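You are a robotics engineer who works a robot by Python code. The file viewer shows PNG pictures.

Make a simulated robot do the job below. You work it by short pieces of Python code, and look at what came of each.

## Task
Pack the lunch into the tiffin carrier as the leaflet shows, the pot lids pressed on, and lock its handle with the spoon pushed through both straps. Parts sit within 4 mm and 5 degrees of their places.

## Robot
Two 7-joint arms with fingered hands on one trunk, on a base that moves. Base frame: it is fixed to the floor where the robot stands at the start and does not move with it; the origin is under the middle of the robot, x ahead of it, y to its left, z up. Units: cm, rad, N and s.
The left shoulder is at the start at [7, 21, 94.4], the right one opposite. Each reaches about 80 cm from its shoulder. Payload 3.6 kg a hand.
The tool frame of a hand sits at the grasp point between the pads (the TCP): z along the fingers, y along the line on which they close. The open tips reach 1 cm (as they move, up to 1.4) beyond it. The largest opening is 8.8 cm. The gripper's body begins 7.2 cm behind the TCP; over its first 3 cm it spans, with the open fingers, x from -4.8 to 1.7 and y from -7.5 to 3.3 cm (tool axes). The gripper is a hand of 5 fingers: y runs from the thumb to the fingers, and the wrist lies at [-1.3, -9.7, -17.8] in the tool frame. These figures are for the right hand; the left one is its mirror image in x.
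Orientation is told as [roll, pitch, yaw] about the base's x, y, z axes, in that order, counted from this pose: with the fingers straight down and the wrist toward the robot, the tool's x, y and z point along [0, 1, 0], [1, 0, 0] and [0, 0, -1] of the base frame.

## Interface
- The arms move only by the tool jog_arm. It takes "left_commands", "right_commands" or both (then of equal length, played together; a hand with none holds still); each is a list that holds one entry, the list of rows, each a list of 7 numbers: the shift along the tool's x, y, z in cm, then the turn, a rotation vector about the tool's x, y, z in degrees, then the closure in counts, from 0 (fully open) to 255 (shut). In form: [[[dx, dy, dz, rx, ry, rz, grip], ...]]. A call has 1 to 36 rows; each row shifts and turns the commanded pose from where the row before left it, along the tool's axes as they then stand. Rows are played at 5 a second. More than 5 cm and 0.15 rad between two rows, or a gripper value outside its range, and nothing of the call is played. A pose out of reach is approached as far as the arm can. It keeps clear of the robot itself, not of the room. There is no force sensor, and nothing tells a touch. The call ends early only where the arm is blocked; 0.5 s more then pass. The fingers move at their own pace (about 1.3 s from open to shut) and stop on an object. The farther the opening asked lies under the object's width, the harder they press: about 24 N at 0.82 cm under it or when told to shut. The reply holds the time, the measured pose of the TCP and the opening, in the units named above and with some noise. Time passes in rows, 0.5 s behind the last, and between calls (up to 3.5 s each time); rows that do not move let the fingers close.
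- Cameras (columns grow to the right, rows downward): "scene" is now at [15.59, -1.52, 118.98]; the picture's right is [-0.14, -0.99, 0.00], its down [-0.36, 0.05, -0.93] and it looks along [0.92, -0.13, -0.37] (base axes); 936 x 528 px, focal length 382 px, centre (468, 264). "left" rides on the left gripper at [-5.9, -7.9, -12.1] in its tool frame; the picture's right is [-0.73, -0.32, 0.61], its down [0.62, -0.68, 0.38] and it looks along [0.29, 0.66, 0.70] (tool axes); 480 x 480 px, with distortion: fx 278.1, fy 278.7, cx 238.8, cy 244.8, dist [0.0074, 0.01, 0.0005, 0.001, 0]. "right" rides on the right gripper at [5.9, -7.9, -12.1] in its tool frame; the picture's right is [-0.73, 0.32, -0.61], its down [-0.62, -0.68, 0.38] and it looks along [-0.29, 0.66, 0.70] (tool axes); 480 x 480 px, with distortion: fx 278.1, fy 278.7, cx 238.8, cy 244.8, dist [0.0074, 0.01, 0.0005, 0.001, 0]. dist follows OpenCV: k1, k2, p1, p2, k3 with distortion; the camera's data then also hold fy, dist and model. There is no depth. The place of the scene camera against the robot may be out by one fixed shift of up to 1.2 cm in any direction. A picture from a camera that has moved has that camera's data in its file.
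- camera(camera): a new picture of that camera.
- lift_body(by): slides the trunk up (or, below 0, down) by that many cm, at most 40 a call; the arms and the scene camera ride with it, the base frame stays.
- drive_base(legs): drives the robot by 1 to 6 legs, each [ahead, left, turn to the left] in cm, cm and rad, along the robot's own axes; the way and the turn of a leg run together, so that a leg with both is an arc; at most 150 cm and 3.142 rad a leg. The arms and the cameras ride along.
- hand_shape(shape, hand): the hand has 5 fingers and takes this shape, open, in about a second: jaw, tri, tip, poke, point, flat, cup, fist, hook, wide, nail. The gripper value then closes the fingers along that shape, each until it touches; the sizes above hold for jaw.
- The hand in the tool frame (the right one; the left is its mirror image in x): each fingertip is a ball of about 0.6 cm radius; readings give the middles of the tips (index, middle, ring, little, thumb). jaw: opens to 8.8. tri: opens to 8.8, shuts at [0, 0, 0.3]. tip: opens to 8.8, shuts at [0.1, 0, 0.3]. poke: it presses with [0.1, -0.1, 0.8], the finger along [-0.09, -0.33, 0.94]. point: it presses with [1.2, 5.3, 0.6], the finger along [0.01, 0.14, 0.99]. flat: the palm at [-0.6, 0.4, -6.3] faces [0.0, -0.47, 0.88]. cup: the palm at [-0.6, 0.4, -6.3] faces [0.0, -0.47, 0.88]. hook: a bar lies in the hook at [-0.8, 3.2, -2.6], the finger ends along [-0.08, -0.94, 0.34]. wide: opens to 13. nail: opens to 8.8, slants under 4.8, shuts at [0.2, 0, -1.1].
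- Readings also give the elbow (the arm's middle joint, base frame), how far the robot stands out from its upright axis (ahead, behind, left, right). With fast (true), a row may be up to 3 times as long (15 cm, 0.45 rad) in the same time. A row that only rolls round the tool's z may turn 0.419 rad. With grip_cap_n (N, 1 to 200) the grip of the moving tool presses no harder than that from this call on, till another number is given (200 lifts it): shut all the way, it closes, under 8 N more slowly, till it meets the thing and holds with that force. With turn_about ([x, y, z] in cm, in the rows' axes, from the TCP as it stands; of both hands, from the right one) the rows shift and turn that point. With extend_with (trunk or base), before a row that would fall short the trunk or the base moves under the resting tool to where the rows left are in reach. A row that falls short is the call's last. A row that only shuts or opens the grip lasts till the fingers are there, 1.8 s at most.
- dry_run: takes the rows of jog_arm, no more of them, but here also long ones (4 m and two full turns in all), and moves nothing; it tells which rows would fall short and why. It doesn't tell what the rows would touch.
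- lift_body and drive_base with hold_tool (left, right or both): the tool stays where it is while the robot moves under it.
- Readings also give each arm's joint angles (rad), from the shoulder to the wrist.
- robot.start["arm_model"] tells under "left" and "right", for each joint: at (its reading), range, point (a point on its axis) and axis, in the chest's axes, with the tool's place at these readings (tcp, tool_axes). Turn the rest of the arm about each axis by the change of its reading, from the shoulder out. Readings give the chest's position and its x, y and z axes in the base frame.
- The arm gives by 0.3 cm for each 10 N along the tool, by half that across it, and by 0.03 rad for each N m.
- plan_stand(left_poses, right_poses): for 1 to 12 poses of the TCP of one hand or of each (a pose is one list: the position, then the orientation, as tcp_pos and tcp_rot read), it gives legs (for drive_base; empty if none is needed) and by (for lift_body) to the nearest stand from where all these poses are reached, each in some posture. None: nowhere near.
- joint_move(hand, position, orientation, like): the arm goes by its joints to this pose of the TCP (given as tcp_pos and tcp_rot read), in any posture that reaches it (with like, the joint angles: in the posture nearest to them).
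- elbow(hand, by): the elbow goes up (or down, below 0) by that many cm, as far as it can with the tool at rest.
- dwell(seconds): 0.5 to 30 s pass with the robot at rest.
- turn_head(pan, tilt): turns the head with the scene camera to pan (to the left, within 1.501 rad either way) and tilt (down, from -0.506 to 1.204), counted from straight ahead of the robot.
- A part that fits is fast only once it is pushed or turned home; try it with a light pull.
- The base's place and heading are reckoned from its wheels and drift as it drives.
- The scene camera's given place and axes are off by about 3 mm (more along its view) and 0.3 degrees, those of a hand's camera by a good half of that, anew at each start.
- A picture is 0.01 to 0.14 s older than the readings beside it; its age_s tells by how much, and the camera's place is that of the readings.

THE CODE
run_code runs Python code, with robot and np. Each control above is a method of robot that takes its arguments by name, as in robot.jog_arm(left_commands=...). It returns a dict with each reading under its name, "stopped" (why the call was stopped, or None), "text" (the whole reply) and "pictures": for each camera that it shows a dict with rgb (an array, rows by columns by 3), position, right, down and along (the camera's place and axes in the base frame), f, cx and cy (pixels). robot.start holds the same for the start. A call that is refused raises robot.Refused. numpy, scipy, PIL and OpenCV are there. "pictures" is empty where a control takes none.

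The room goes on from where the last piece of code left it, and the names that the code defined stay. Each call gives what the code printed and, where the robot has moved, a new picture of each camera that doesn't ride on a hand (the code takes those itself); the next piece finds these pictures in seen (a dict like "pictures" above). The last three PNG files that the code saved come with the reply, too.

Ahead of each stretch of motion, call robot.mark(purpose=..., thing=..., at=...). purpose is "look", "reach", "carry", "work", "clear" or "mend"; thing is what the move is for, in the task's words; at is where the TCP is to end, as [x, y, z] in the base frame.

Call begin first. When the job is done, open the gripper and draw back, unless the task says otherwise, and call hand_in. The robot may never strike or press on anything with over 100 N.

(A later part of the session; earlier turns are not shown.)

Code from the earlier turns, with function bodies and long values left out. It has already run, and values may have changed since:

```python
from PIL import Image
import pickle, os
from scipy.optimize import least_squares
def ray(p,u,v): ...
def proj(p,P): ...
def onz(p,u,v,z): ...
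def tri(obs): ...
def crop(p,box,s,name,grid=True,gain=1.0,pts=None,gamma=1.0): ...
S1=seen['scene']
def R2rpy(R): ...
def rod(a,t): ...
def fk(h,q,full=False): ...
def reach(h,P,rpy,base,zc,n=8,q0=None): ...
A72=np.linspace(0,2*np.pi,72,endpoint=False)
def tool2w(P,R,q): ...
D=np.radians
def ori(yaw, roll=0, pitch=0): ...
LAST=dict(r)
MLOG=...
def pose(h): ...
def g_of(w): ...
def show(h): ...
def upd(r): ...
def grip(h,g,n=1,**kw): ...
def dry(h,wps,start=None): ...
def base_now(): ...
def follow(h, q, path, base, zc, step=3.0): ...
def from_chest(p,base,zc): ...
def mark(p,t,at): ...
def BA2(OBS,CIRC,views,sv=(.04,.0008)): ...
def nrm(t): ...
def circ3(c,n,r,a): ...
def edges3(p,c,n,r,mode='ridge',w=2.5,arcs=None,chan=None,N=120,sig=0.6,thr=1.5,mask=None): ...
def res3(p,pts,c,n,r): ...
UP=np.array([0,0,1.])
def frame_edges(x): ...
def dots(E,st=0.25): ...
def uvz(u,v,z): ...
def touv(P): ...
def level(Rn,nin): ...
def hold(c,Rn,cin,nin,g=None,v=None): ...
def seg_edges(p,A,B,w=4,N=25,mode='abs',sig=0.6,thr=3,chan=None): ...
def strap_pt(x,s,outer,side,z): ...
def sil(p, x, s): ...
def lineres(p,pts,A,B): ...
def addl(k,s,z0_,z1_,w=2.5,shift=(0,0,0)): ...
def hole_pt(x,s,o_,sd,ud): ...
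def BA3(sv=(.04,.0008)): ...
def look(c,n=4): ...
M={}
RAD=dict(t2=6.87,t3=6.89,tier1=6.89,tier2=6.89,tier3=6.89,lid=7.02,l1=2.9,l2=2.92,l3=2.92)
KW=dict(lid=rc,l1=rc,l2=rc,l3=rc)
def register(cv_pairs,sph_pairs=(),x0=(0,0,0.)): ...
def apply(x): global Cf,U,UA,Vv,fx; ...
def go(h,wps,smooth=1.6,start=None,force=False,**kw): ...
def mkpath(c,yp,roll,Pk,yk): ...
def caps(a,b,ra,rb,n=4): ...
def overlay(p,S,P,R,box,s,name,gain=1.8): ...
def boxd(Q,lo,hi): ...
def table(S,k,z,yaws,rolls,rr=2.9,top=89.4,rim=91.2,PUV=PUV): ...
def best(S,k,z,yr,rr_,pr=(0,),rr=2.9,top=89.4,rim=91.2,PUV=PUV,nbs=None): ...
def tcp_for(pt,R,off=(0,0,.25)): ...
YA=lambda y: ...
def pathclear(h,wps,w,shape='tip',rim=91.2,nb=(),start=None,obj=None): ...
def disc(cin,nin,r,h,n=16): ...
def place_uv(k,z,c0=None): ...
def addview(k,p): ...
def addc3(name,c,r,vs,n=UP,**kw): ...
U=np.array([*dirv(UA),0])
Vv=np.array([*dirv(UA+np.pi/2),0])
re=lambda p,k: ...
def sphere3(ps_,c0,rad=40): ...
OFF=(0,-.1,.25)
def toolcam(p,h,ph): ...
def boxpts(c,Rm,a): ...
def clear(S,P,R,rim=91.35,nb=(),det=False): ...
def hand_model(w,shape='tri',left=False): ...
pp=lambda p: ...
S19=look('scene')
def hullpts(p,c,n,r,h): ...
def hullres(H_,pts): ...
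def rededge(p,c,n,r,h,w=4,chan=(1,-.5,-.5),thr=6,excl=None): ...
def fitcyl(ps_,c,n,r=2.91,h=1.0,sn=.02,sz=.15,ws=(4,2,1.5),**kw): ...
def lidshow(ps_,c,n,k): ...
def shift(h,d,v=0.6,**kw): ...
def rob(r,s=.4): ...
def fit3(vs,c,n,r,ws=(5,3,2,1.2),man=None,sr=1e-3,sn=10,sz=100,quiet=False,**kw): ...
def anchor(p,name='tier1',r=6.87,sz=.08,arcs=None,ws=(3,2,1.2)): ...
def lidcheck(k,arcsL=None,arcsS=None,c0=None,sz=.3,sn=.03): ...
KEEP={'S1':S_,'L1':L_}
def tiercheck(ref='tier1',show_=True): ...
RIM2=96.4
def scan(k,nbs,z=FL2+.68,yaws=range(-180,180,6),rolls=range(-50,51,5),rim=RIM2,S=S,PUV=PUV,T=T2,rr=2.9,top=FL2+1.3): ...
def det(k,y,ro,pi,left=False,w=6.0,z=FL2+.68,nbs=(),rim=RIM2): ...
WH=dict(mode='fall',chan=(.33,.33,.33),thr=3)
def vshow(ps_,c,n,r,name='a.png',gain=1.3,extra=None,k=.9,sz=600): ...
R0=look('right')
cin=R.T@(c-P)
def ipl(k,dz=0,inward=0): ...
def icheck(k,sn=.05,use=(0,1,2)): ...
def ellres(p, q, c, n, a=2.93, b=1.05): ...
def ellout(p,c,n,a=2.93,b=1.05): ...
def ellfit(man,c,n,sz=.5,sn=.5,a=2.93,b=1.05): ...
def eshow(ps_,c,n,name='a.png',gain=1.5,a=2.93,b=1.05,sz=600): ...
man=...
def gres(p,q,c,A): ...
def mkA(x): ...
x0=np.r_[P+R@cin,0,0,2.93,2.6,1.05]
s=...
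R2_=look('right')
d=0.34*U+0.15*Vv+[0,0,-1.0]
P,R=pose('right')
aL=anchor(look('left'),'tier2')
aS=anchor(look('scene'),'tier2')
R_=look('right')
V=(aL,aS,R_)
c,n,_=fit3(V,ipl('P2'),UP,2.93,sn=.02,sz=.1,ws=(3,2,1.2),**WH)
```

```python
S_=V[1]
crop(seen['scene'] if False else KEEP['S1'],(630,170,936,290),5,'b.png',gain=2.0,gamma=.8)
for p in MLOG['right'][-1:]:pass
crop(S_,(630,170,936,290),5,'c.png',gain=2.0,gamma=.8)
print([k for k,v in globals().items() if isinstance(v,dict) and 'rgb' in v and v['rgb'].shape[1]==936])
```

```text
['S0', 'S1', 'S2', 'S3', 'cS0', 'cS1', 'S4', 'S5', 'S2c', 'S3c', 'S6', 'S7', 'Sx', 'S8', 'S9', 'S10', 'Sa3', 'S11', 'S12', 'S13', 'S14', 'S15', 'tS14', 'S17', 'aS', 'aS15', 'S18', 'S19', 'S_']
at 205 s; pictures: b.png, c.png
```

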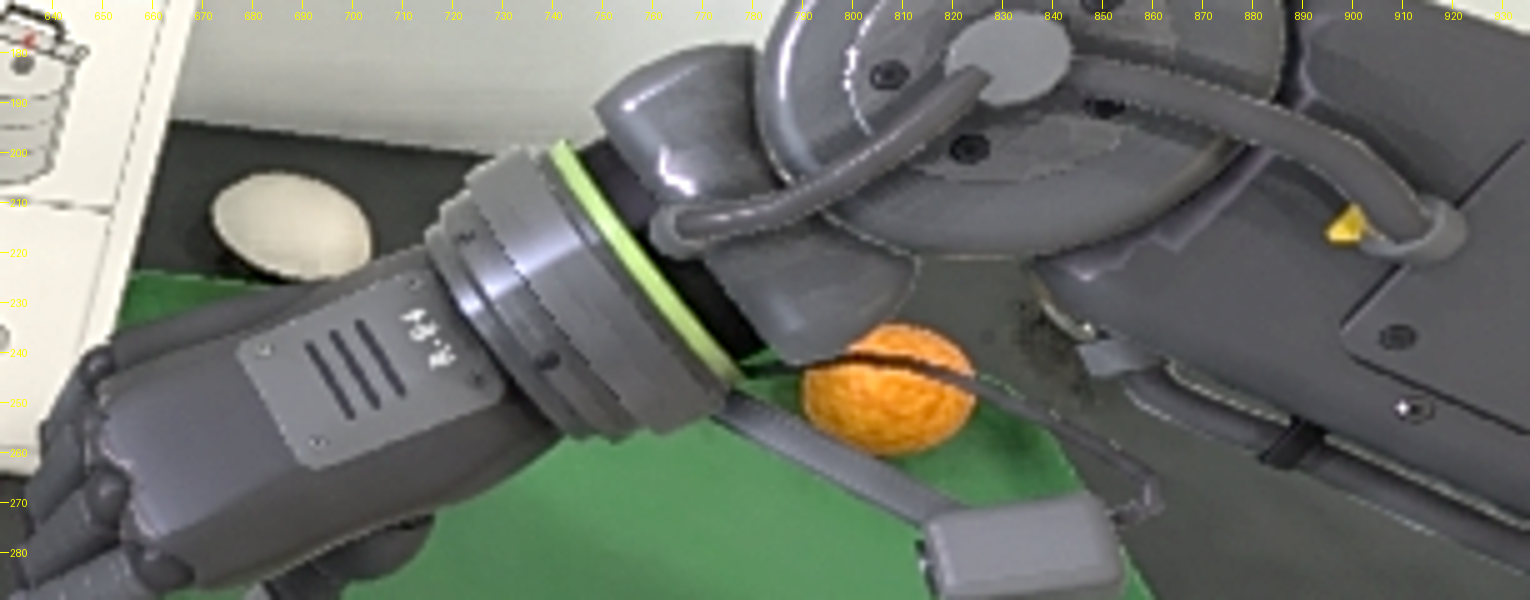

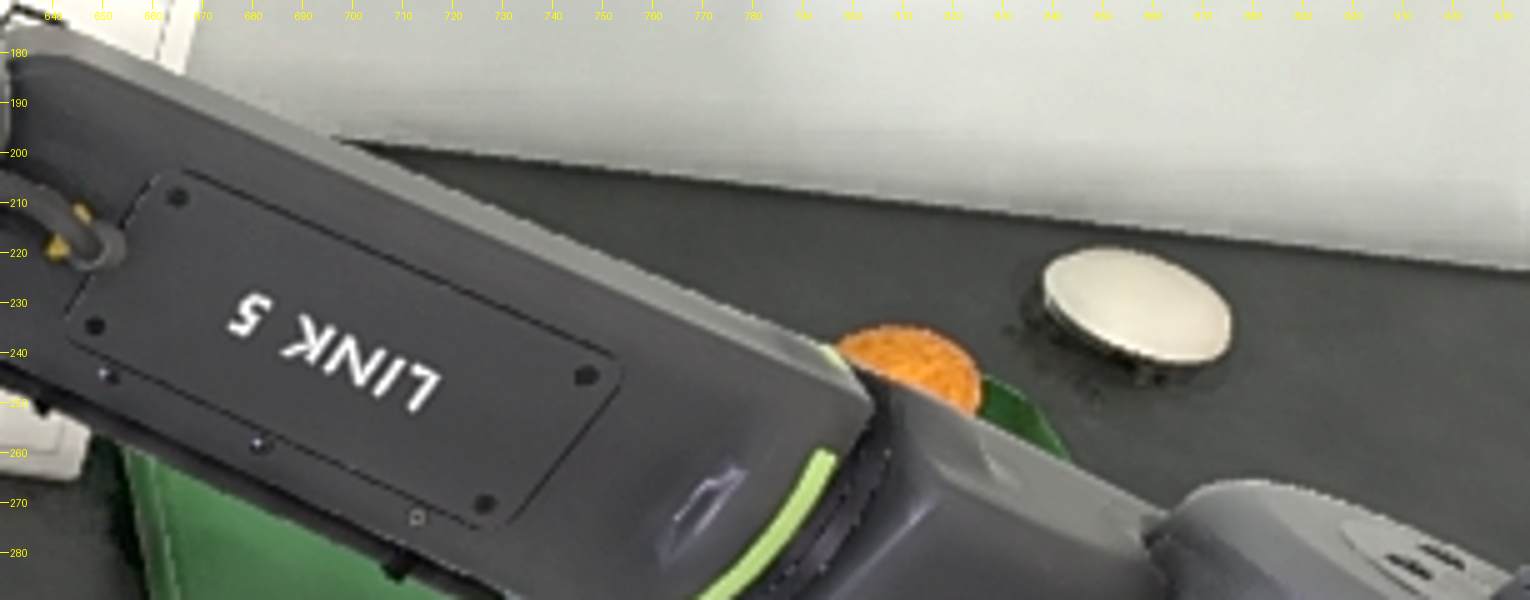

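```python
S1_=KEEP['S1']
print('wall',[np.round(onz(S_,u,v,85.38),1) for u,v in ((700,197.5),(800,208.3),(930,223))],onz(S1_,665,193.5,85.38))
print('tray',[np.round(onz(S1_,u,v,87.0),1) for u,v in ((657,223.7),(688,226.3),(826,244.5),(838,254),(860,288))])
print('leaflet',onz(S1_,637,264,85.4))
# leaflet's top right corner
for z in (108,110,112):print(onz(S1_,692,80,z))
b,zc=base_now();qR=np.array(LAST['right_joint angles']);P,R=pose('right')
Hm=hand_model(7.2,'tip')
for yaw in (0,15,30,45,60):
    Rg=ori(yaw,-4,3);Pg=tcp_for([*M['i2'][:2],86.08],Rg,OFF);W_=tool2w(Pg,Rg,Hm[:,:3])
    ex=[(P+[0,0,4]-.2*U,R),(P+[0,0,7]-.8*U,R),(uvz(.8,-5,100),R),(np.array([104,-22,99.]),ori(YA(85),-15)),(Pg+[-3,0,7],Rg),(Pg,Rg)]
    f=follow('right',qR,[(P,R)]+ex,b,zc)
    print(yaw,'maxx %.1f'%(W_[:,0]+Hm[:,3]).max(),'maxy %.1f'%(W_[:,1]+Hm[:,3]).max(),'o2 %.1f'%(np.linalg.norm(W_-M['o2'],axis=1)-Hm[:,3]-2.2).min(),f[:2],np.round(f[2],2),dry('right',ex)[:150].split('\n')[0])
```

```text
wall [array([133.9, -36.2,  85.4]), array([132.9, -55.7,  85.4]), array([131.4, -79.4,  85.4])] [134.3  -29.31  85.38]
tray [array([122.5, -24.8,  87. ]), array([122.5, -30.5,  87. ]), array([120.6, -54.2,  87. ]), array([118.4, -55.2,  87. ]), array([110.7, -54.9,  87. ])]
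leaflet [112.98 -20.03  85.4 ]
[136.48 -25.72 108.  ]
[131.49 -23.62 110.  ]
[126.51 -21.51 112.  ]
0 maxx 131.3 maxy -22.9 o2 0.8 (np.float64(0.12), np.float64(0.03)) [ 0.75  0.52  0.17  0.93 -2.83  1.08  2.94] every row is in reach
15 maxx 131.0 maxy -25.6 o2 1.5 (np.float64(0.01), np.float64(0.03)) [ 0.83  0.77 -0.35  0.81 -2.2   0.94  2.77] every row is in reach
30 maxx 130.5 maxy -27.8 o2 2.5 (np.float64(0.02), np.float64(0.17)) [ 1.11  0.86 -1.07  0.57 -1.4   0.82  2.31] every row is in reach
45 maxx 130.7 maxy -27.0 o2 3.6 (np.float64(1.37), np.float64(0.17)) [ 1.16  0.77 -0.93  0.34 -1.35  1.03  1.87] right hand would fall short: row 6 (row 6: the arm is stretched; short by 2.7 cm and 0.0 rad; the last pose is in reach with the trunk moved by -10.0 
60 maxx 130.8 maxy -26.5 o2 4.6 (np.float64(3.49), np.float64(0.1)) [ 1.1   0.75 -0.61  0.38 -1.6   1.23  1.67] right hand would fall short: row 6 (row 6: the arm is stretched; short by 7.6 cm and 0.0 rad; no clear posture reaches the last pose from here; it doe
at 205 s; pictures: scene
```

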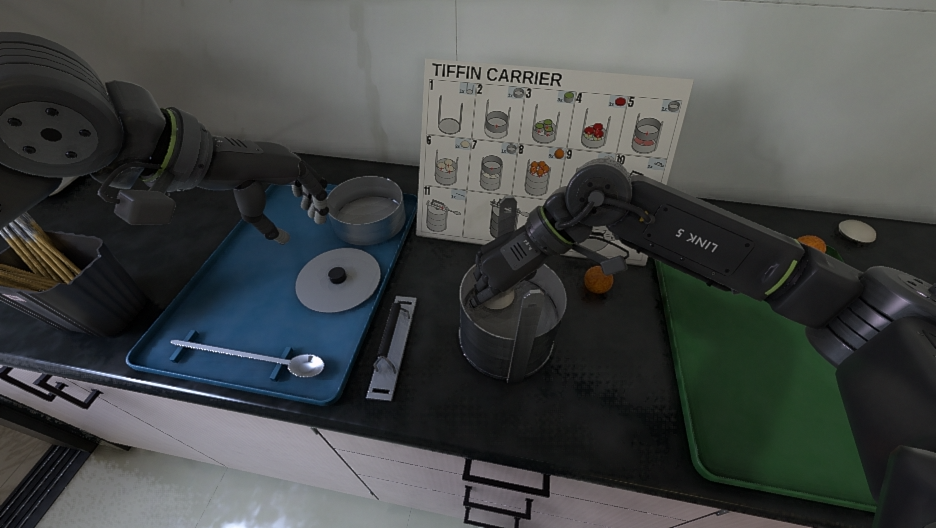

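```python
print(LAST['stands out'],LAST['robot x, y, heading'],LAST['chest position'])
c,n,r_=fit3([S1_,S19 if False else S1_],M['i2'],UP,2.93,sn=1e-4,sz=.02,ws=(3,2,1.2),**WH)
c,n,r_=fit3([S_],M['i3'],UP,2.93,sn=1e-4,sz=.02,ws=(3,2,1.2),**WH)
def wr_d(P,R,b,zc,h='right'):
    w=P+R@np.array([-1.3 if h=='right' else 1.3,-9.7,-17.8]);s=np.array([b[0],b[1],zc])+rod([0,0,1],b[2])@np.array([6.8,-21 if h=='right' else 21,0]);return np.linalg.norm(w-s)
for hd in (.45,.55):
  bb=(52.2,1.4,hd)
  for zc_ in (102,106):
    for yaw,ro,pi in ((55,-4,3),(60,-10,3),(60,-15,3),(65,-15,3)):
        Rg=ori(yaw,ro,pi);Pg=tcp_for([*M['i2'][:2],86.08],Rg,OFF);print(hd,zc_,'i2',yaw,ro,'%.1f'%wr_d(Pg,Rg,bb,zc_),'%.2f'%reach('right',Pg,Rg,bb,zc_,n=6)[1])
    for yaw,ro,pi in ((-85,35,4),(-88,40,3),(-90,45,3),(-95,50,0)):
        Rg=ori(yaw,ro,pi);Pg=tcp_for([*M['i3'][:2],86.08],Rg,OFF);print(hd,zc_,'i3',yaw,ro,'%.1f'%wr_d(Pg,Rg,bb,zc_),'%.2f'%reach('right',Pg,Rg,bb,zc_,n=6)[1])
```

```text
[52.6, 26.7, 52.5, 49.9] [50.94, 2.42, 0.268] [51.35, 2.32, 117.53]
c [126.26 -31.52  86.58] tilt [-0.  0.] r 2.930 med 0.22 [100, 100]
c [126.05 -62.44  86.31] tilt [-0.  0.] r 2.930 med 0.10 [85]
0.45 102 i2 55 -4 58.6 0.00
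0.45 102 i2 60 -10 57.7 0.02
0.45 102 i2 60 -15 56.1 0.01
0.45 102 i2 65 -15 57.0 0.00
0.45 102 i3 -85 35 60.3 0.20
0.45 102 i3 -88 40 59.6 0.01
0.45 102 i3 -90 45 58.9 0.01
0.45 102 i3 -95 50 58.4 0.02
0.45 106 i2 55 -4 58.6 0.01
0.45 106 i2 60 -10 57.7 0.01
0.45 106 i2 60 -15 56.2 0.00
0.45 106 i2 65 -15 57.1 0.01
0.45 106 i3 -85 35 60.6 0.46
0.45 106 i3 -88 40 60.0 0.02
0.45 106 i3 -90 45 59.3 0.02
0.45 106 i3 -95 50 58.9 0.01
0.55 102 i2 55 -4 57.9 0.01
0.55 102 i2 60 -10 57.0 0.01
0.55 102 i2 60 -15 55.5 0.02
0.55 102 i2 65 -15 56.4 0.01
0.55 102 i3 -85 35 60.2 0.10
0.55 102 i3 -88 40 59.5 0.02
0.55 102 i3 -90 45 58.8 0.02
0.55 102 i3 -95 50 58.3 0.01
0.55 106 i2 55 -4 58.0 0.01
0.55 106 i2 60 -10 57.1 0.00
0.55 106 i2 60 -15 55.5 0.02
0.55 106 i2 65 -15 56.5 0.01
0.55 106 i3 -85 35 60.5 0.36
0.55 106 i3 -88 40 59.9 0.02
0.55 106 i3 -90 45 59.2 0.01
0.55 106 i3 -95 50 58.8 0.00
at 205 s; pictures: none, as the robot has not moved
```

```python
M['i2']=np.array([126.2,-31.47,86.5]);M['i3']=np.array([126.03,-62.47,86.33])
Rg2=ori(58,-6,3);Pg2=tcp_for([*M['i2'][:2],86.08],Rg2,OFF)
for yaw,ro,pi in ((-90,44,3),(-95,50,0),(-85,35,4)):
    Rg3=ori(yaw,ro,pi);Pg3=tcp_for([*M['i3'][:2],86.08],Rg3,OFF)
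    r=robot.plan_stand(right_poses=[[*map(float,Pg2),*map(float,R2rpy(Rg2))],[*map(float,Pg3),*map(float,R2rpy(Rg3))]]);print(r['text'])
for nme in ('S0','S1','S2','S3','S4','S5','S6','S7','Sx','S8'):
    p=globals()[nme];print(nme,np.round(p['position'],0),np.round(p['along'],2))
```

```text
legs: None
by: None
legs: None
by: None
legs: None
by: None
S0 [ 16.  -2. 119.] [ 0.92 -0.13 -0.37]
S1 [ 11.  -2. 112.] [ 0.38 -0.14 -0.91]
S2 [ 60.   5. 119.] [ 0.92 -0.01 -0.39]
S3 [ 58.   4. 136.] [ 0.66 -0.07 -0.75]
S4 [ 58.   4. 136.] [ 0.65 -0.07 -0.75]
S5 [ 58.   4. 136.] [ 0.66 -0.07 -0.75]
S6 [ 58.   4. 136.] [ 0.66 -0.07 -0.75]
S7 [ 58.   4. 136.] [ 0.65 -0.07 -0.75]
Sx [ 58.   4. 136.] [ 0.65 -0.07 -0.75]
S8 [ 58.   4. 136.] [ 0.65 -0.07 -0.75]
at 205 s; pictures: scene
```

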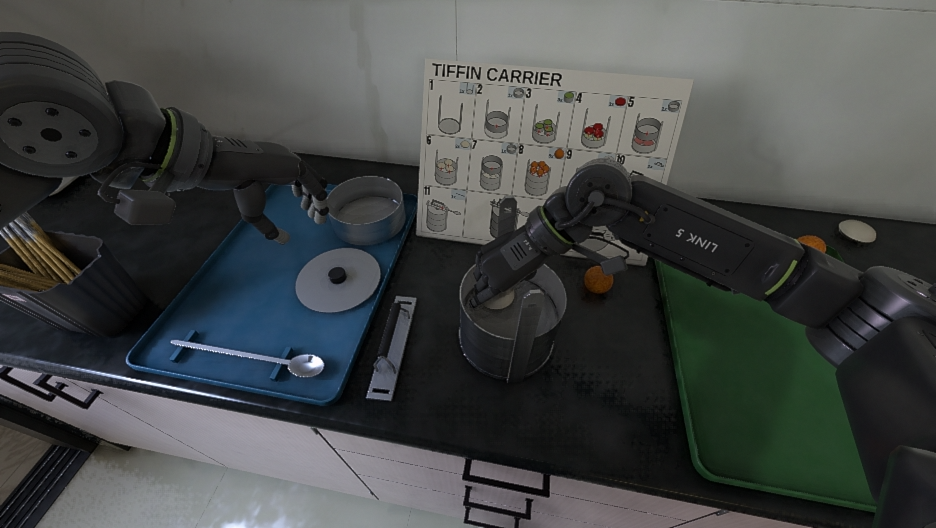

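```python
def ps_(P,R):
    return robot.plan_stand(right_poses=[[*map(float,P),*map(float,R2rpy(R))]])['text'].replace('\n',' ')
for yaw,ro,pi in ((58,-6,3),(58,-15,3),(58,-25,0),(-60,25,0)):
    R_=ori(yaw,ro,pi);print('i2',yaw,ro,ps_(tcp_for([*M['i2'][:2],86.08],R_,OFF),R_))
for yaw,ro,pi in ((-90,44,3),(-95,55,0),(-100,65,0),(-40,0,40),(-40,0,25),(20,-60,0)):
    R_=ori(yaw,ro,pi);print('i3',yaw,ro,pi,ps_(tcp_for([*M['i3'][:2],86.08],R_,OFF),R_))
crop(S1,(0,0,936,528),1.7,'a.png',gain=1.5)
```

```text
i2 58 -6 legs: None by: None
i2 58 -15 legs: [[0.0, 0.0, 0.262]] by: -10.0
i2 58 -25 legs: [[0.0, 0.0, 0.262]] by: -10.0
i2 -60 25 legs: [[0.0, 0.0, 0.262]] by: -10.0
i3 -90 44 3 legs: None by: None
i3 -95 55 0 legs: None by: None
i3 -100 65 0 legs: None by: None
i3 -40 0 40 legs: None by: None
i3 -40 0 25 legs: None by: None
i3 20 -60 0 legs: None by: None
at 205 s; pictures: scene, a.png
```

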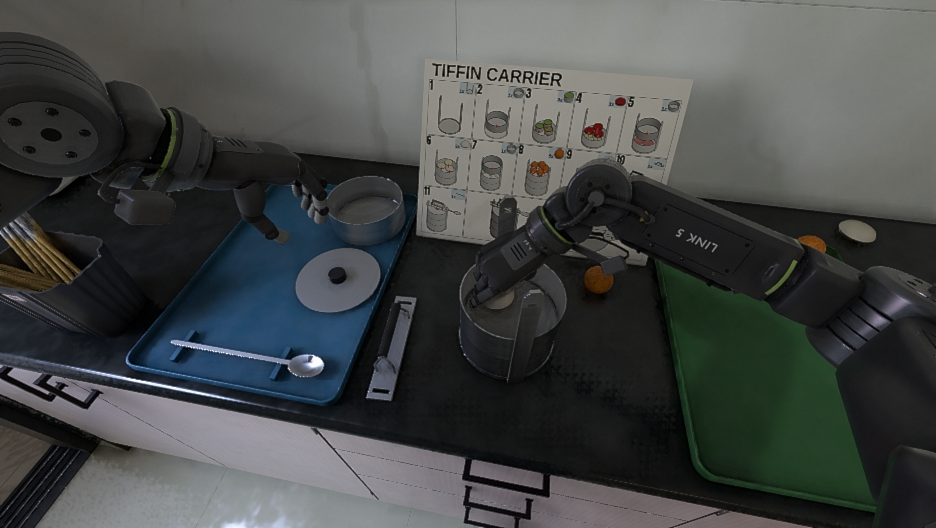

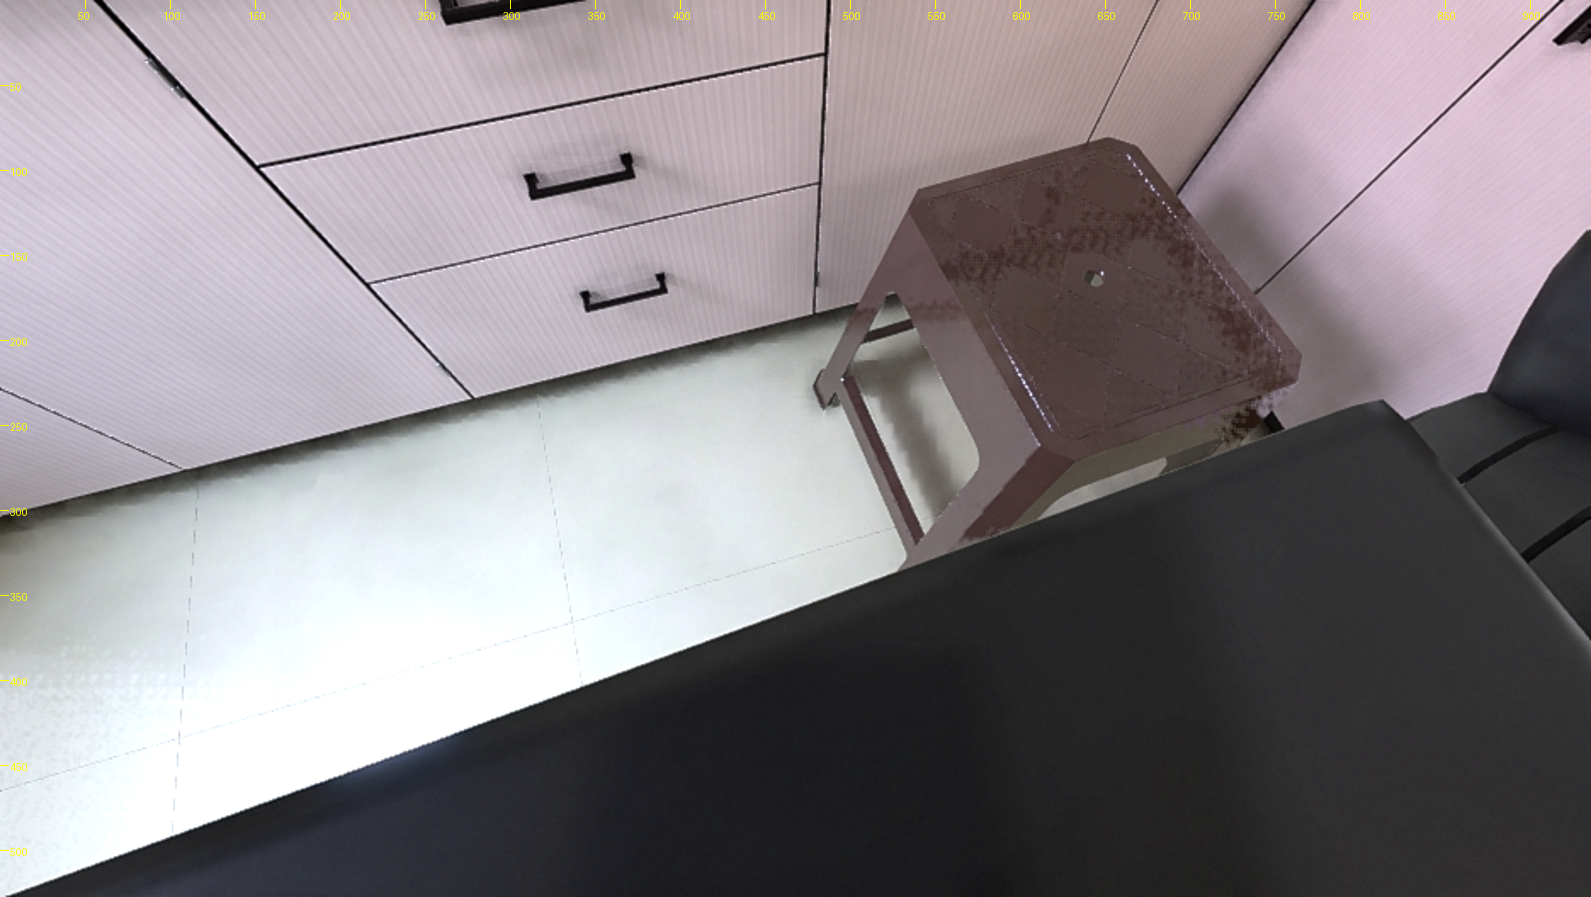

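```python
b,zc=base_now();P,R=pose('right')
for yaw,ro,pi,tg in ((30,-4,3,(126.2,-31.5,86.3)),(38,-4,3,(126.2,-31.5,86.3)),(42,-4,3,(126.2,-31.5,86.3)),(45,-4,3,(126.2,-31.5,86.3)),(45,-4,3,(125,-32,100)),(45,-4,3,(127,-33,100)),(45,-4,3,(129,-34,100))):
    Rg=ori(yaw,ro,pi);Pg=np.array(tg,float)
    ex=[(P+[0,0,7]-.8*U,R),(uvz(.8,-5,100),R),(np.array([104,-22,99.]),ori(YA(85),-15)),(Pg+[-3,0,7],Rg),(Pg,Rg)]
    print(yaw,tg,'%.2f'%wr_d(Pg,Rg,b,zc),dry('right',ex).split('\n')[0][:130])
q=np.array(LAST['right_joint angles']);
for e in (.03,.2,.3,.4,.5,.6):
    q[3]=e;p_,t_,pts,_=fk('right',q,True);print(e,np.linalg.norm(pts[5]-pts[1]),np.linalg.norm(p_+t_@np.array([-1.3,-9.7,-17.8])-[6.8,-21,0]))
for u,v in ((485,240),(480,228),(529,335),(479,184),(279,234)):print(onz(S1,u,v,0))
```

```text
30 (126.2, -31.5, 86.3) 59.12 every row is in reach
38 (126.2, -31.5, 86.3) 60.32 right hand would fall short: row 5 (row 5: the arm is stretched; short by 0.5 cm and 0.0 rad; the last pose is in reach with the t
42 (126.2, -31.5, 86.3) 60.96 right hand would fall short: row 5 (row 5: the arm is stretched; short by 1.9 cm and 0.0 rad; the last pose is in reach with the t
45 (126.2, -31.5, 86.3) 61.46 right hand would fall short: row 5 (row 5: the arm is stretched; short by 2.8 cm and 0.0 rad; the last pose is in reach with the t
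45 (125, -32, 100) 58.95 every row is in reach
45 (127, -33, 100) 61.18 right hand would fall short: row 5 (row 5: the arm is stretched; short by 3.8 cm and 0.0 rad; no clear posture reaches the last po
45 (129, -34, 100) 63.42 right hand would fall short: row 4, 5 (row 4: joint 6 at its end (1 is at the shoulder); short by 1.6 cm and 0.052 rad; no clear p
0.03 59.88847912318044 59.90985229597777
0.2 60.08893120489851 60.10975047203125
0.3 60.004265332827686 60.02468146339202
0.4 59.76972143658763 59.78967836020207
0.5 59.3858869540806 59.40532969032639
0.6 58.85372327716682 58.872598033095414
[ 64.36 -27.63   0.  ]
[ 69.16 -27.69   0.  ]
[ 30.32 -28.48   0.  ]
[ 85.9  -33.66   0.  ]
[89.89 35.85  0.  ]
at 205 s; pictures: scene
```

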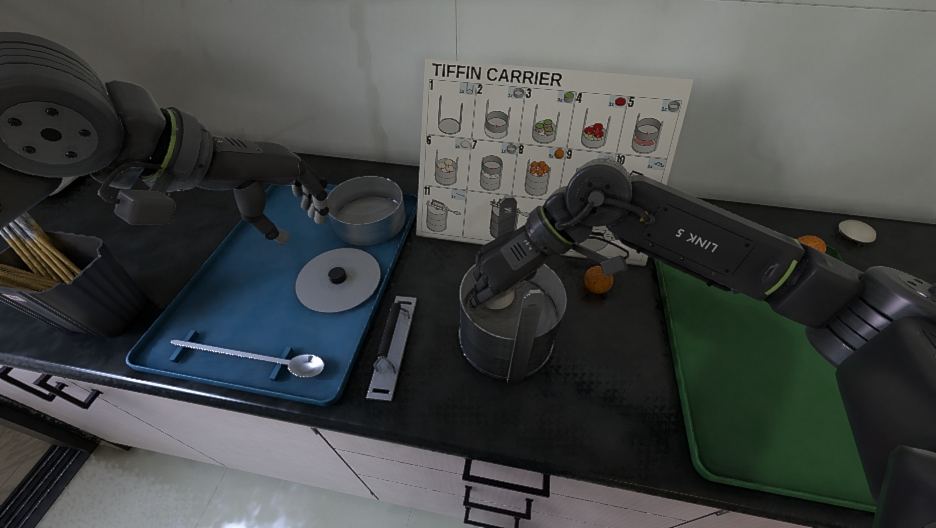

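```python
B0_=np.array(LAST['robot x, y, heading']);B1_=np.array([51.7,0.7,.52]);dth=B1_[2]-B0_[2];DZ=-14.5
Rz=rod([0,0,1],dth)
fwd=lambda X:Rz@(np.array(X,float)-[*B0_[:2],0])+[*B1_[:2],DZ]
inv=lambda X:Rz.T@(np.array(X,float)-[*B1_[:2],DZ])+[*B0_[:2],0]
Rg2=ori(58,-6,3);Pg2=tcp_for([*M['i2'][:2],86.1],Rg2,OFF)
Hv=Pg2+[-2,-.5,6.5]
ex=[(P+[0,0,4]-.15*U-.1*Vv,R,None,1.8),(P+[0,0,7]-.8*U,R,None,2.5),(uvz(.8,-5,100.5),R,None,3.5),(np.array([103,-24,103.]),ori(YA(80),-14),g_of(6.7),4.5),(inv(Hv),Rz.T@Rg2,None,4.5)]
pathclear('right',ex,6.2,'tip',RIM2)
print(inv(Hv),dry('right',ex+[(inv(Pg2),Rz.T@Rg2)]))
f=follow('right',qR,[(P,R)]+[w[:2] for w in ex]+[(inv(Pg2),Rz.T@Rg2)],b,zc);print(f)
p_,t_,pts,_=fk('right',f[2],True);print('elbow after',fwd(from_chest(pts[3],b,zc)))
print('left after',fwd(pose('left')[0]),fwd(LAST['left_elbow']))
d=rod([0,0,1],-B0_[2]-dth/2)@np.array([*(B1_-B0_)[:2],0]);leg=[float(d[0]),float(d[1]),float(dth)];print(leg)
```

```text
clear [ 1.   1.   1.1  2.   3.   3.1  4.2  4.2  7.  10.8 15.  19.1 23.1 27.1 31.2 35.4 39.6 43.3 44.8] {'wall': (0.97, [0.1, 3.7, 0.3]), 'near': (5.41, [0.4, 1.8, -6.8]), 'far': (1.69, [-3.4, -3.0, -9.5])}
[113.05 -47.22 107.35] every row is in reach
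right fingertips at the last pose, as now bent (base frame): [[117.8, -44.8, 100.6], [114.9, -47.9, 104.7], [115.6, -49.1, 105.6], [116.1, -49.8, 106.1], [112.4, -49.9, 100.3]]
(np.float64(0.01), np.float64(0.03), array([ 1.37,  1.34, -1.23,  0.75, -1.11,  1.25,  1.93]))
elbow after [ 91.39 -34.73 102.1 ]
left after [86.25 34.97 93.36] [51.42 52.13 99.91]
[0.041487292363006176, -1.8799677668971866, 0.252]
at 205 s; pictures: scene
```

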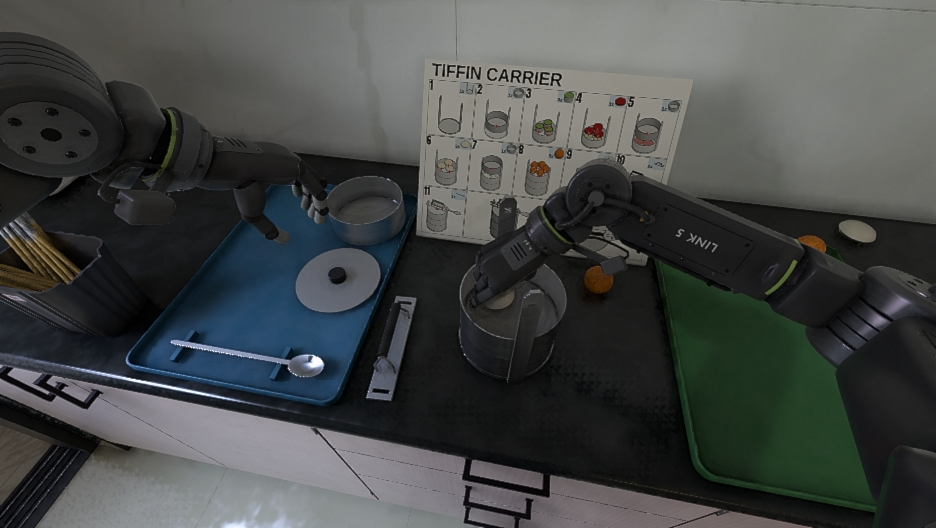

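```python
mark('reach','second idli',inv(Hv))
go('right',ex)
L_=look('left');S_=look('scene');aL=anchor(L_,'tier2');aS=anchor(S_,'tier2');print()
c,n,r_=fit3([aL,aS],ipl('P2'),UP,2.93,sn=.05,sz=.1,sr=.1,ws=(3,2,1.2),**WH);print('seen',touv(c)-touv(ipl('P2')));IDL={'P2':c}
eshow((aL,aS),c,n);KEEP['S3']=S_;KEEP['L3']=L_
```

```text
rows 19 err [-0.04 -0.18 -0.18] [ 0.16  0.02 -0.24]
right t 210.5 P [113.01 -47.4  107.18] rpy [-5.87 -3.08 43.63] w 6.61 q [1.306, 1.405, -0.916, 0.876, -1.3, 1.405, 2.066] stop None
anchor [ 0.1  -0.14 -0.03] anchor [ 0.07  0.01 -0.03] 
c [98.06  4.88 92.65] tilt [1.04 0.62] r 2.805 med 0.24 [71, 103]
seen [ 0.01 -0.05  0.07]
at 210 s; pictures: scene, a.png
```

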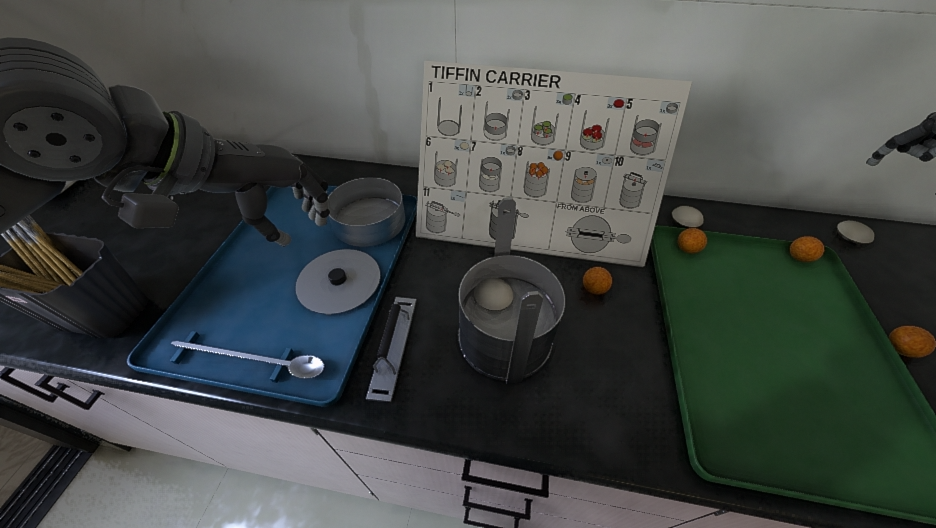

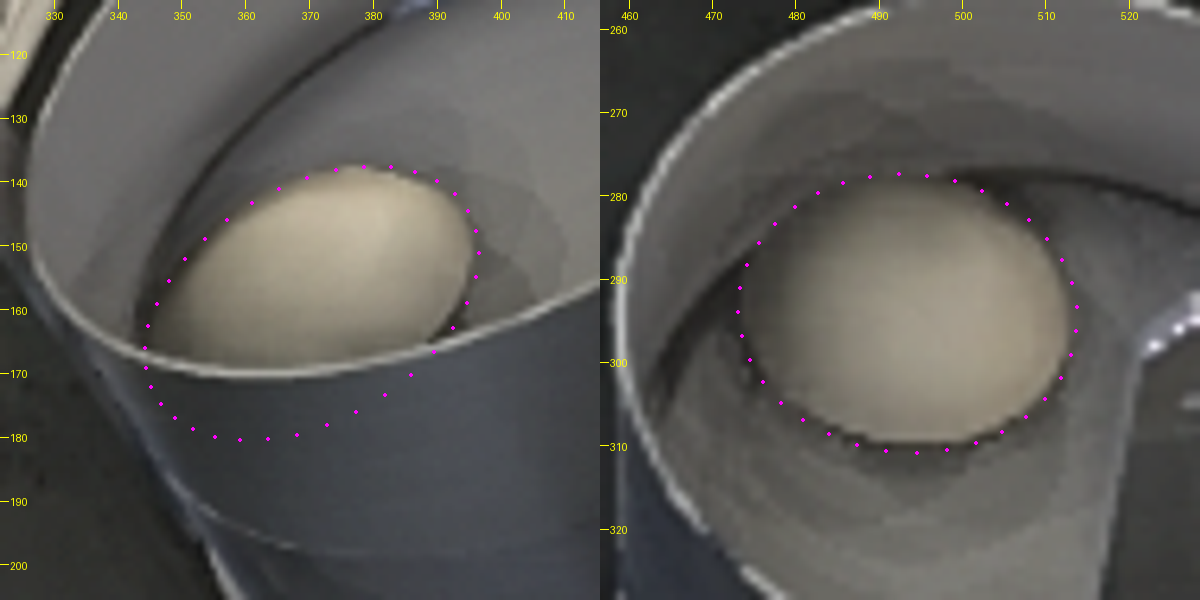

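```python
print(LAST['chest position'],pose('left')[0],RAD,KW)
mark('reach','second idli',Hv)
upd(robot.drive_base(legs=[leg]));print(LAST['stopped'],LAST['robot x, y, heading'],LAST['chest position'],pose('right')[0],pose('left')[0])
upd(robot.turn_head(pan=-0.8,tilt=0.75))
S_=look('scene');R_=look('right');L_=look('left')
crop(R_,(0,0,480,480),2,'b.png',gain=1.3)
```

```text
[51.29, 2.09, 117.89] [ 92.92  26.86 107.86] {'t2': 6.87, 't3': 6.89, 'tier1': 6.89, 'tier2': 6.89, 'tier3': 6.89, 'lid': 7.02, 'l1': 2.9, 'l2': 2.92, 'l3': 2.92} {'lid': {'mode': 'fall', 'chan': [1, 0, 0]}, 'l1': {'mode': 'fall', 'chan': [1, 0, 0]}, 'l2': {'mode': 'fall', 'chan': [1, 0, 0]}, 'l3': {'mode': 'fall', 'chan': [1, 0, 0]}}
None [51.99, 0.59, 0.519] [52.06, 0.63, 117.78] [124.01 -32.21 107.11] [ 86.32  34.63 107.72]
at 213 s; pictures: scene, b.png
```

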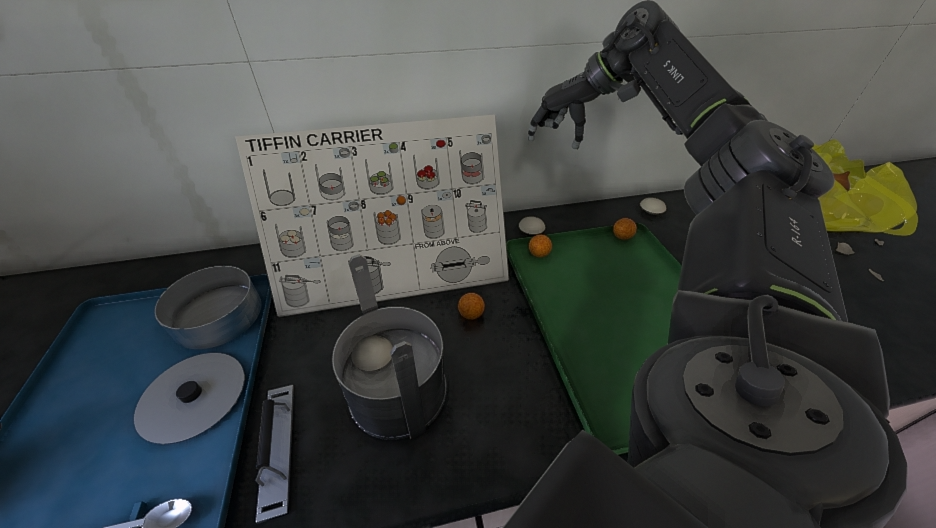

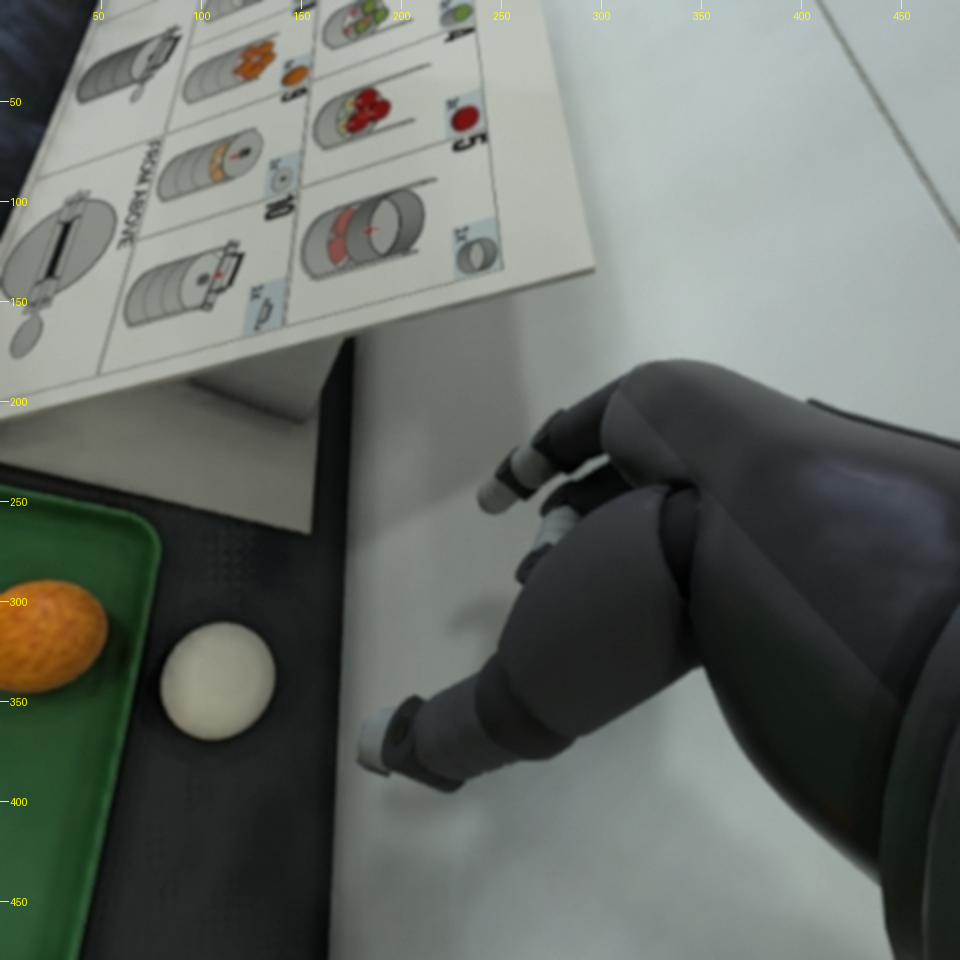

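```python
RAD['tier2']=6.87
x=register([(S_,'tier2'),(S_,'t3'),(S_,'lid')],[(S_,'o1'),(S_,'o3')])
KEEP['S4']=S_;KEEP['R4']=R_
c,n,r_=fit3([R_,S_],M['i2'],UP,2.93,sn=1e-4,sz=.1,ws=(4,3,2,1.2),**WH)
print([np.round(onz(R_,u,v,87.0),1) for u,v in ((80,275),(62,370),(40,470))],[np.round(onz(R_,u,v,85.38),1) for u,v in ((176,180),(170,350),(165,470))])
upd(robot.lift_body(by=-14));print(LAST['stopped'],LAST['chest position'],pose('right')[0],pose('left')[0],LAST['right_elbow'])
R2_=look('right');S2_=look('scene')
c,n,r_=fit3([R_,R2_,S2_],c,UP,2.93,sn=1e-4,sz=.2,sr=.1,ws=(4,3,2,1.2),**WH)
crop(R2_,(0,0,480,480),2,'b.png',gain=1.3,pts=proj(R2_,circ3(c,UP,r_,A72[::2])))
```

```text
shift [ 0.01 -0.16] turn -0.1643053298653188 [('tier2', 0.2), ('t3', 0.1), ('lid', 0.1)] [('o1', array([-0.1,  0.3])), ('o3', array([0.3, 0.1]))]
c [126.15 -31.75  86.57] tilt [0. 0.] r 2.930 med 0.16 [120, 96]
[array([122.3, -25.3,  87. ]), array([121.9, -34.4,  87. ]), array([121.4, -41.4,  87. ])] [array([135.4,  -6.5,  85.4]), array([134.1, -33.1,  85.4]), array([133.4, -45. ,  85.4])]
None [52.1, 0.48, 103.92] [124.09 -32.26  93.14] [86.28 34.68 93.92] [89.61, -36.32, 103.74]
c [125.96 -31.81  87.04] tilt [-0. -0.] r 2.872 med 0.14 [120, 79, 80]
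at 216 s; pictures: scene, b.png
```

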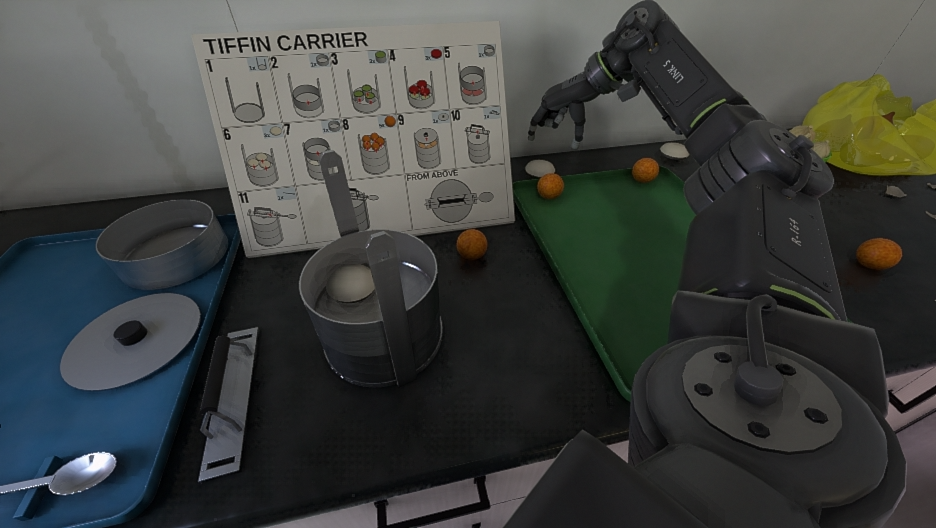

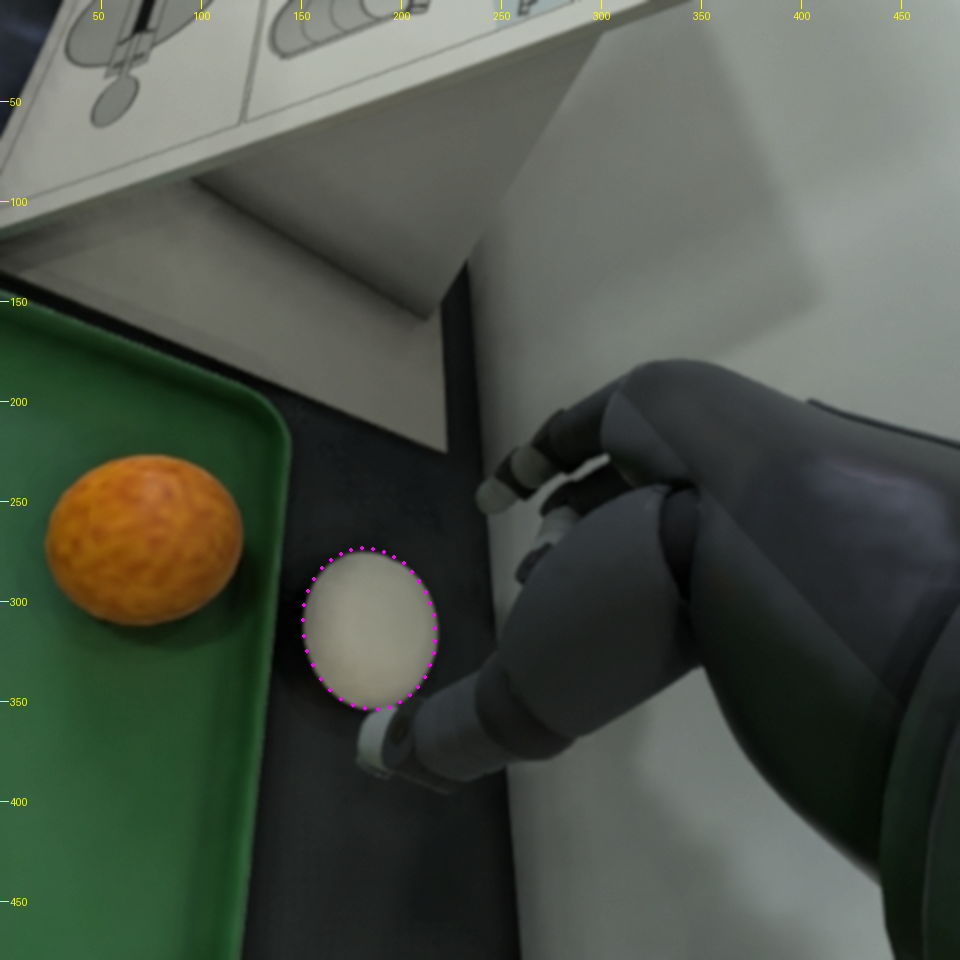

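```python
apply(x)
for z in (86.4,86.6):
    c,n,r_=fit3([R2_],np.array([126.1,-31.8,z]),UP,2.93,sn=1e-4,sz=.003,sr=.1,ws=(4,3,2,1.2),**WH)
c,n,r_=fit3([R2_,R_],np.array([126.1,-31.8,86.5]),UP,2.93,sn=1e-4,sz=.3,sr=.1,ws=(4,3,2,1.2),**WH)
print([np.round(onz(R2_,u,v,87.0),1) for u,v in ((144,225),(134,340),(122,470))],[np.round(tri([(R_,80,275),(R2_,144,225)])[0],1)],tri([(R_,155,265),(R2_,222,224.5)]))
for yaw,ro in ((58,-6),(52,-4),(48,-4)):
    Rg2=ori(yaw,ro,3);Pg2=tcp_for([126.2,-31.75,86.12],Rg2,OFF);print(yaw,dry('right',[(Pg2+[0,0,3],Rg2),(Pg2,Rg2)]))
```

```text
c [126.38 -31.75  86.4 ] tilt [-0. -0.] r 2.921 med 0.07 [90]
c [126.24 -31.8   86.6 ] tilt [-0.  0.] r 2.889 med 0.06 [90]
c [125.98 -31.81  87.  ] tilt [-0. -0.] r 2.875 med 0.11 [78, 120]
[array([122.4, -25.7,  87. ]), array([122. , -33.7,  87. ]), array([121.8, -39.9,  87. ])] [array([122.6, -25.2,  86.4])] (array([131.82, -22.12,  85.35]), [0.03, 0.03])
58 every row is in reach
right fingertips at the last pose, as now bent (base frame): [[128.3, -28.4, 86.3], [126.2, -32.3, 90.4], [127.2, -33.3, 91.2], [127.8, -33.8, 91.8], [124.2, -35.1, 86.0]]
52 every row is in reach
right fingertips at the last pose, as now bent (base frame): [[128.7, -28.6, 86.3], [126.3, -32.3, 90.4], [127.1, -33.4, 91.2], [127.7, -34.1, 91.7], [123.8, -34.8, 86.0]]
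48 every row is in reach
right fingertips at the last pose, as now bent (base frame): [[128.9, -28.8, 86.3], [126.2, -32.3, 90.4], [127.0, -33.5, 91.2], [127.6, -34.2, 91.7], [123.6, -34.7, 86.0]]
at 216 s; pictures: scene
```

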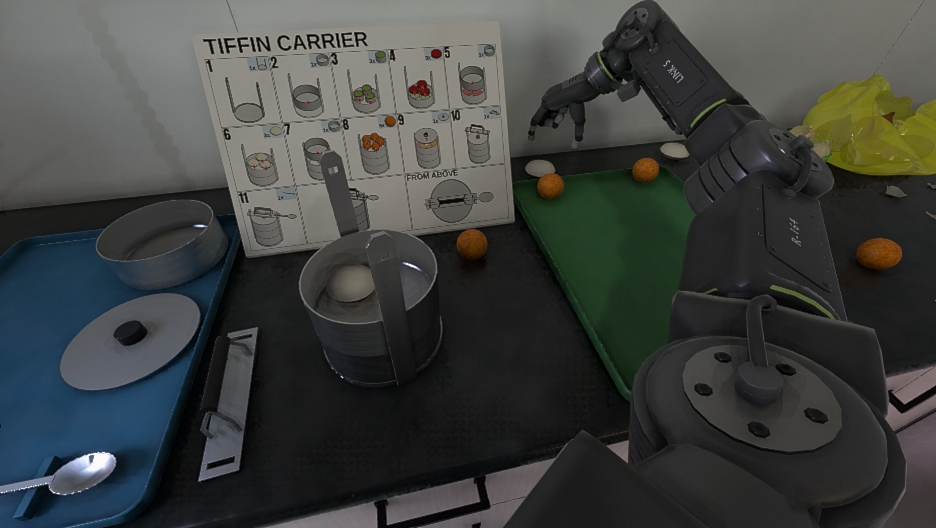

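```python
M['i2']=np.array([126.33,-31.76,86.45])
Rg2=ori(55,-4,2.5);Pg2=tcp_for([*M['i2'][:2],86.12],Rg2,OFF)
mark('reach','second idli',Pg2)
go('right',[(Pg2+[0,0,3.2],Rg2,None,2),(Pg2+[0,0,1.],Rg2,None,1.3),(Pg2,Rg2,None,.7)])
R_=look('right');P,R=pose('right')
c,n,r_=fit3([R_],M['i2'],UP,2.92,sn=1e-4,sz=.01,ws=(4,3,2,1.2),**WH);print(R.T@(c-P))
vshow((R_,),c,n,2.92,k=1.3,sz=900)
```

```text
rows 7 err [-0.   -0.07  0.14] [ 0.25  0.08 -0.26]
right t 217.3 P [126.37 -31.75  86.52] rpy [-3.8  -2.66 54.91] w 6.61 q [1.189, 1.302, -0.922, 0.719, -1.258, 1.297, 1.997] stop None
c [126.49 -31.79  86.45] tilt [-0. -0.] r 2.920 med 0.09 [58]
[-0.12  0.03  0.08]
at 217 s; pictures: scene, a.png
```

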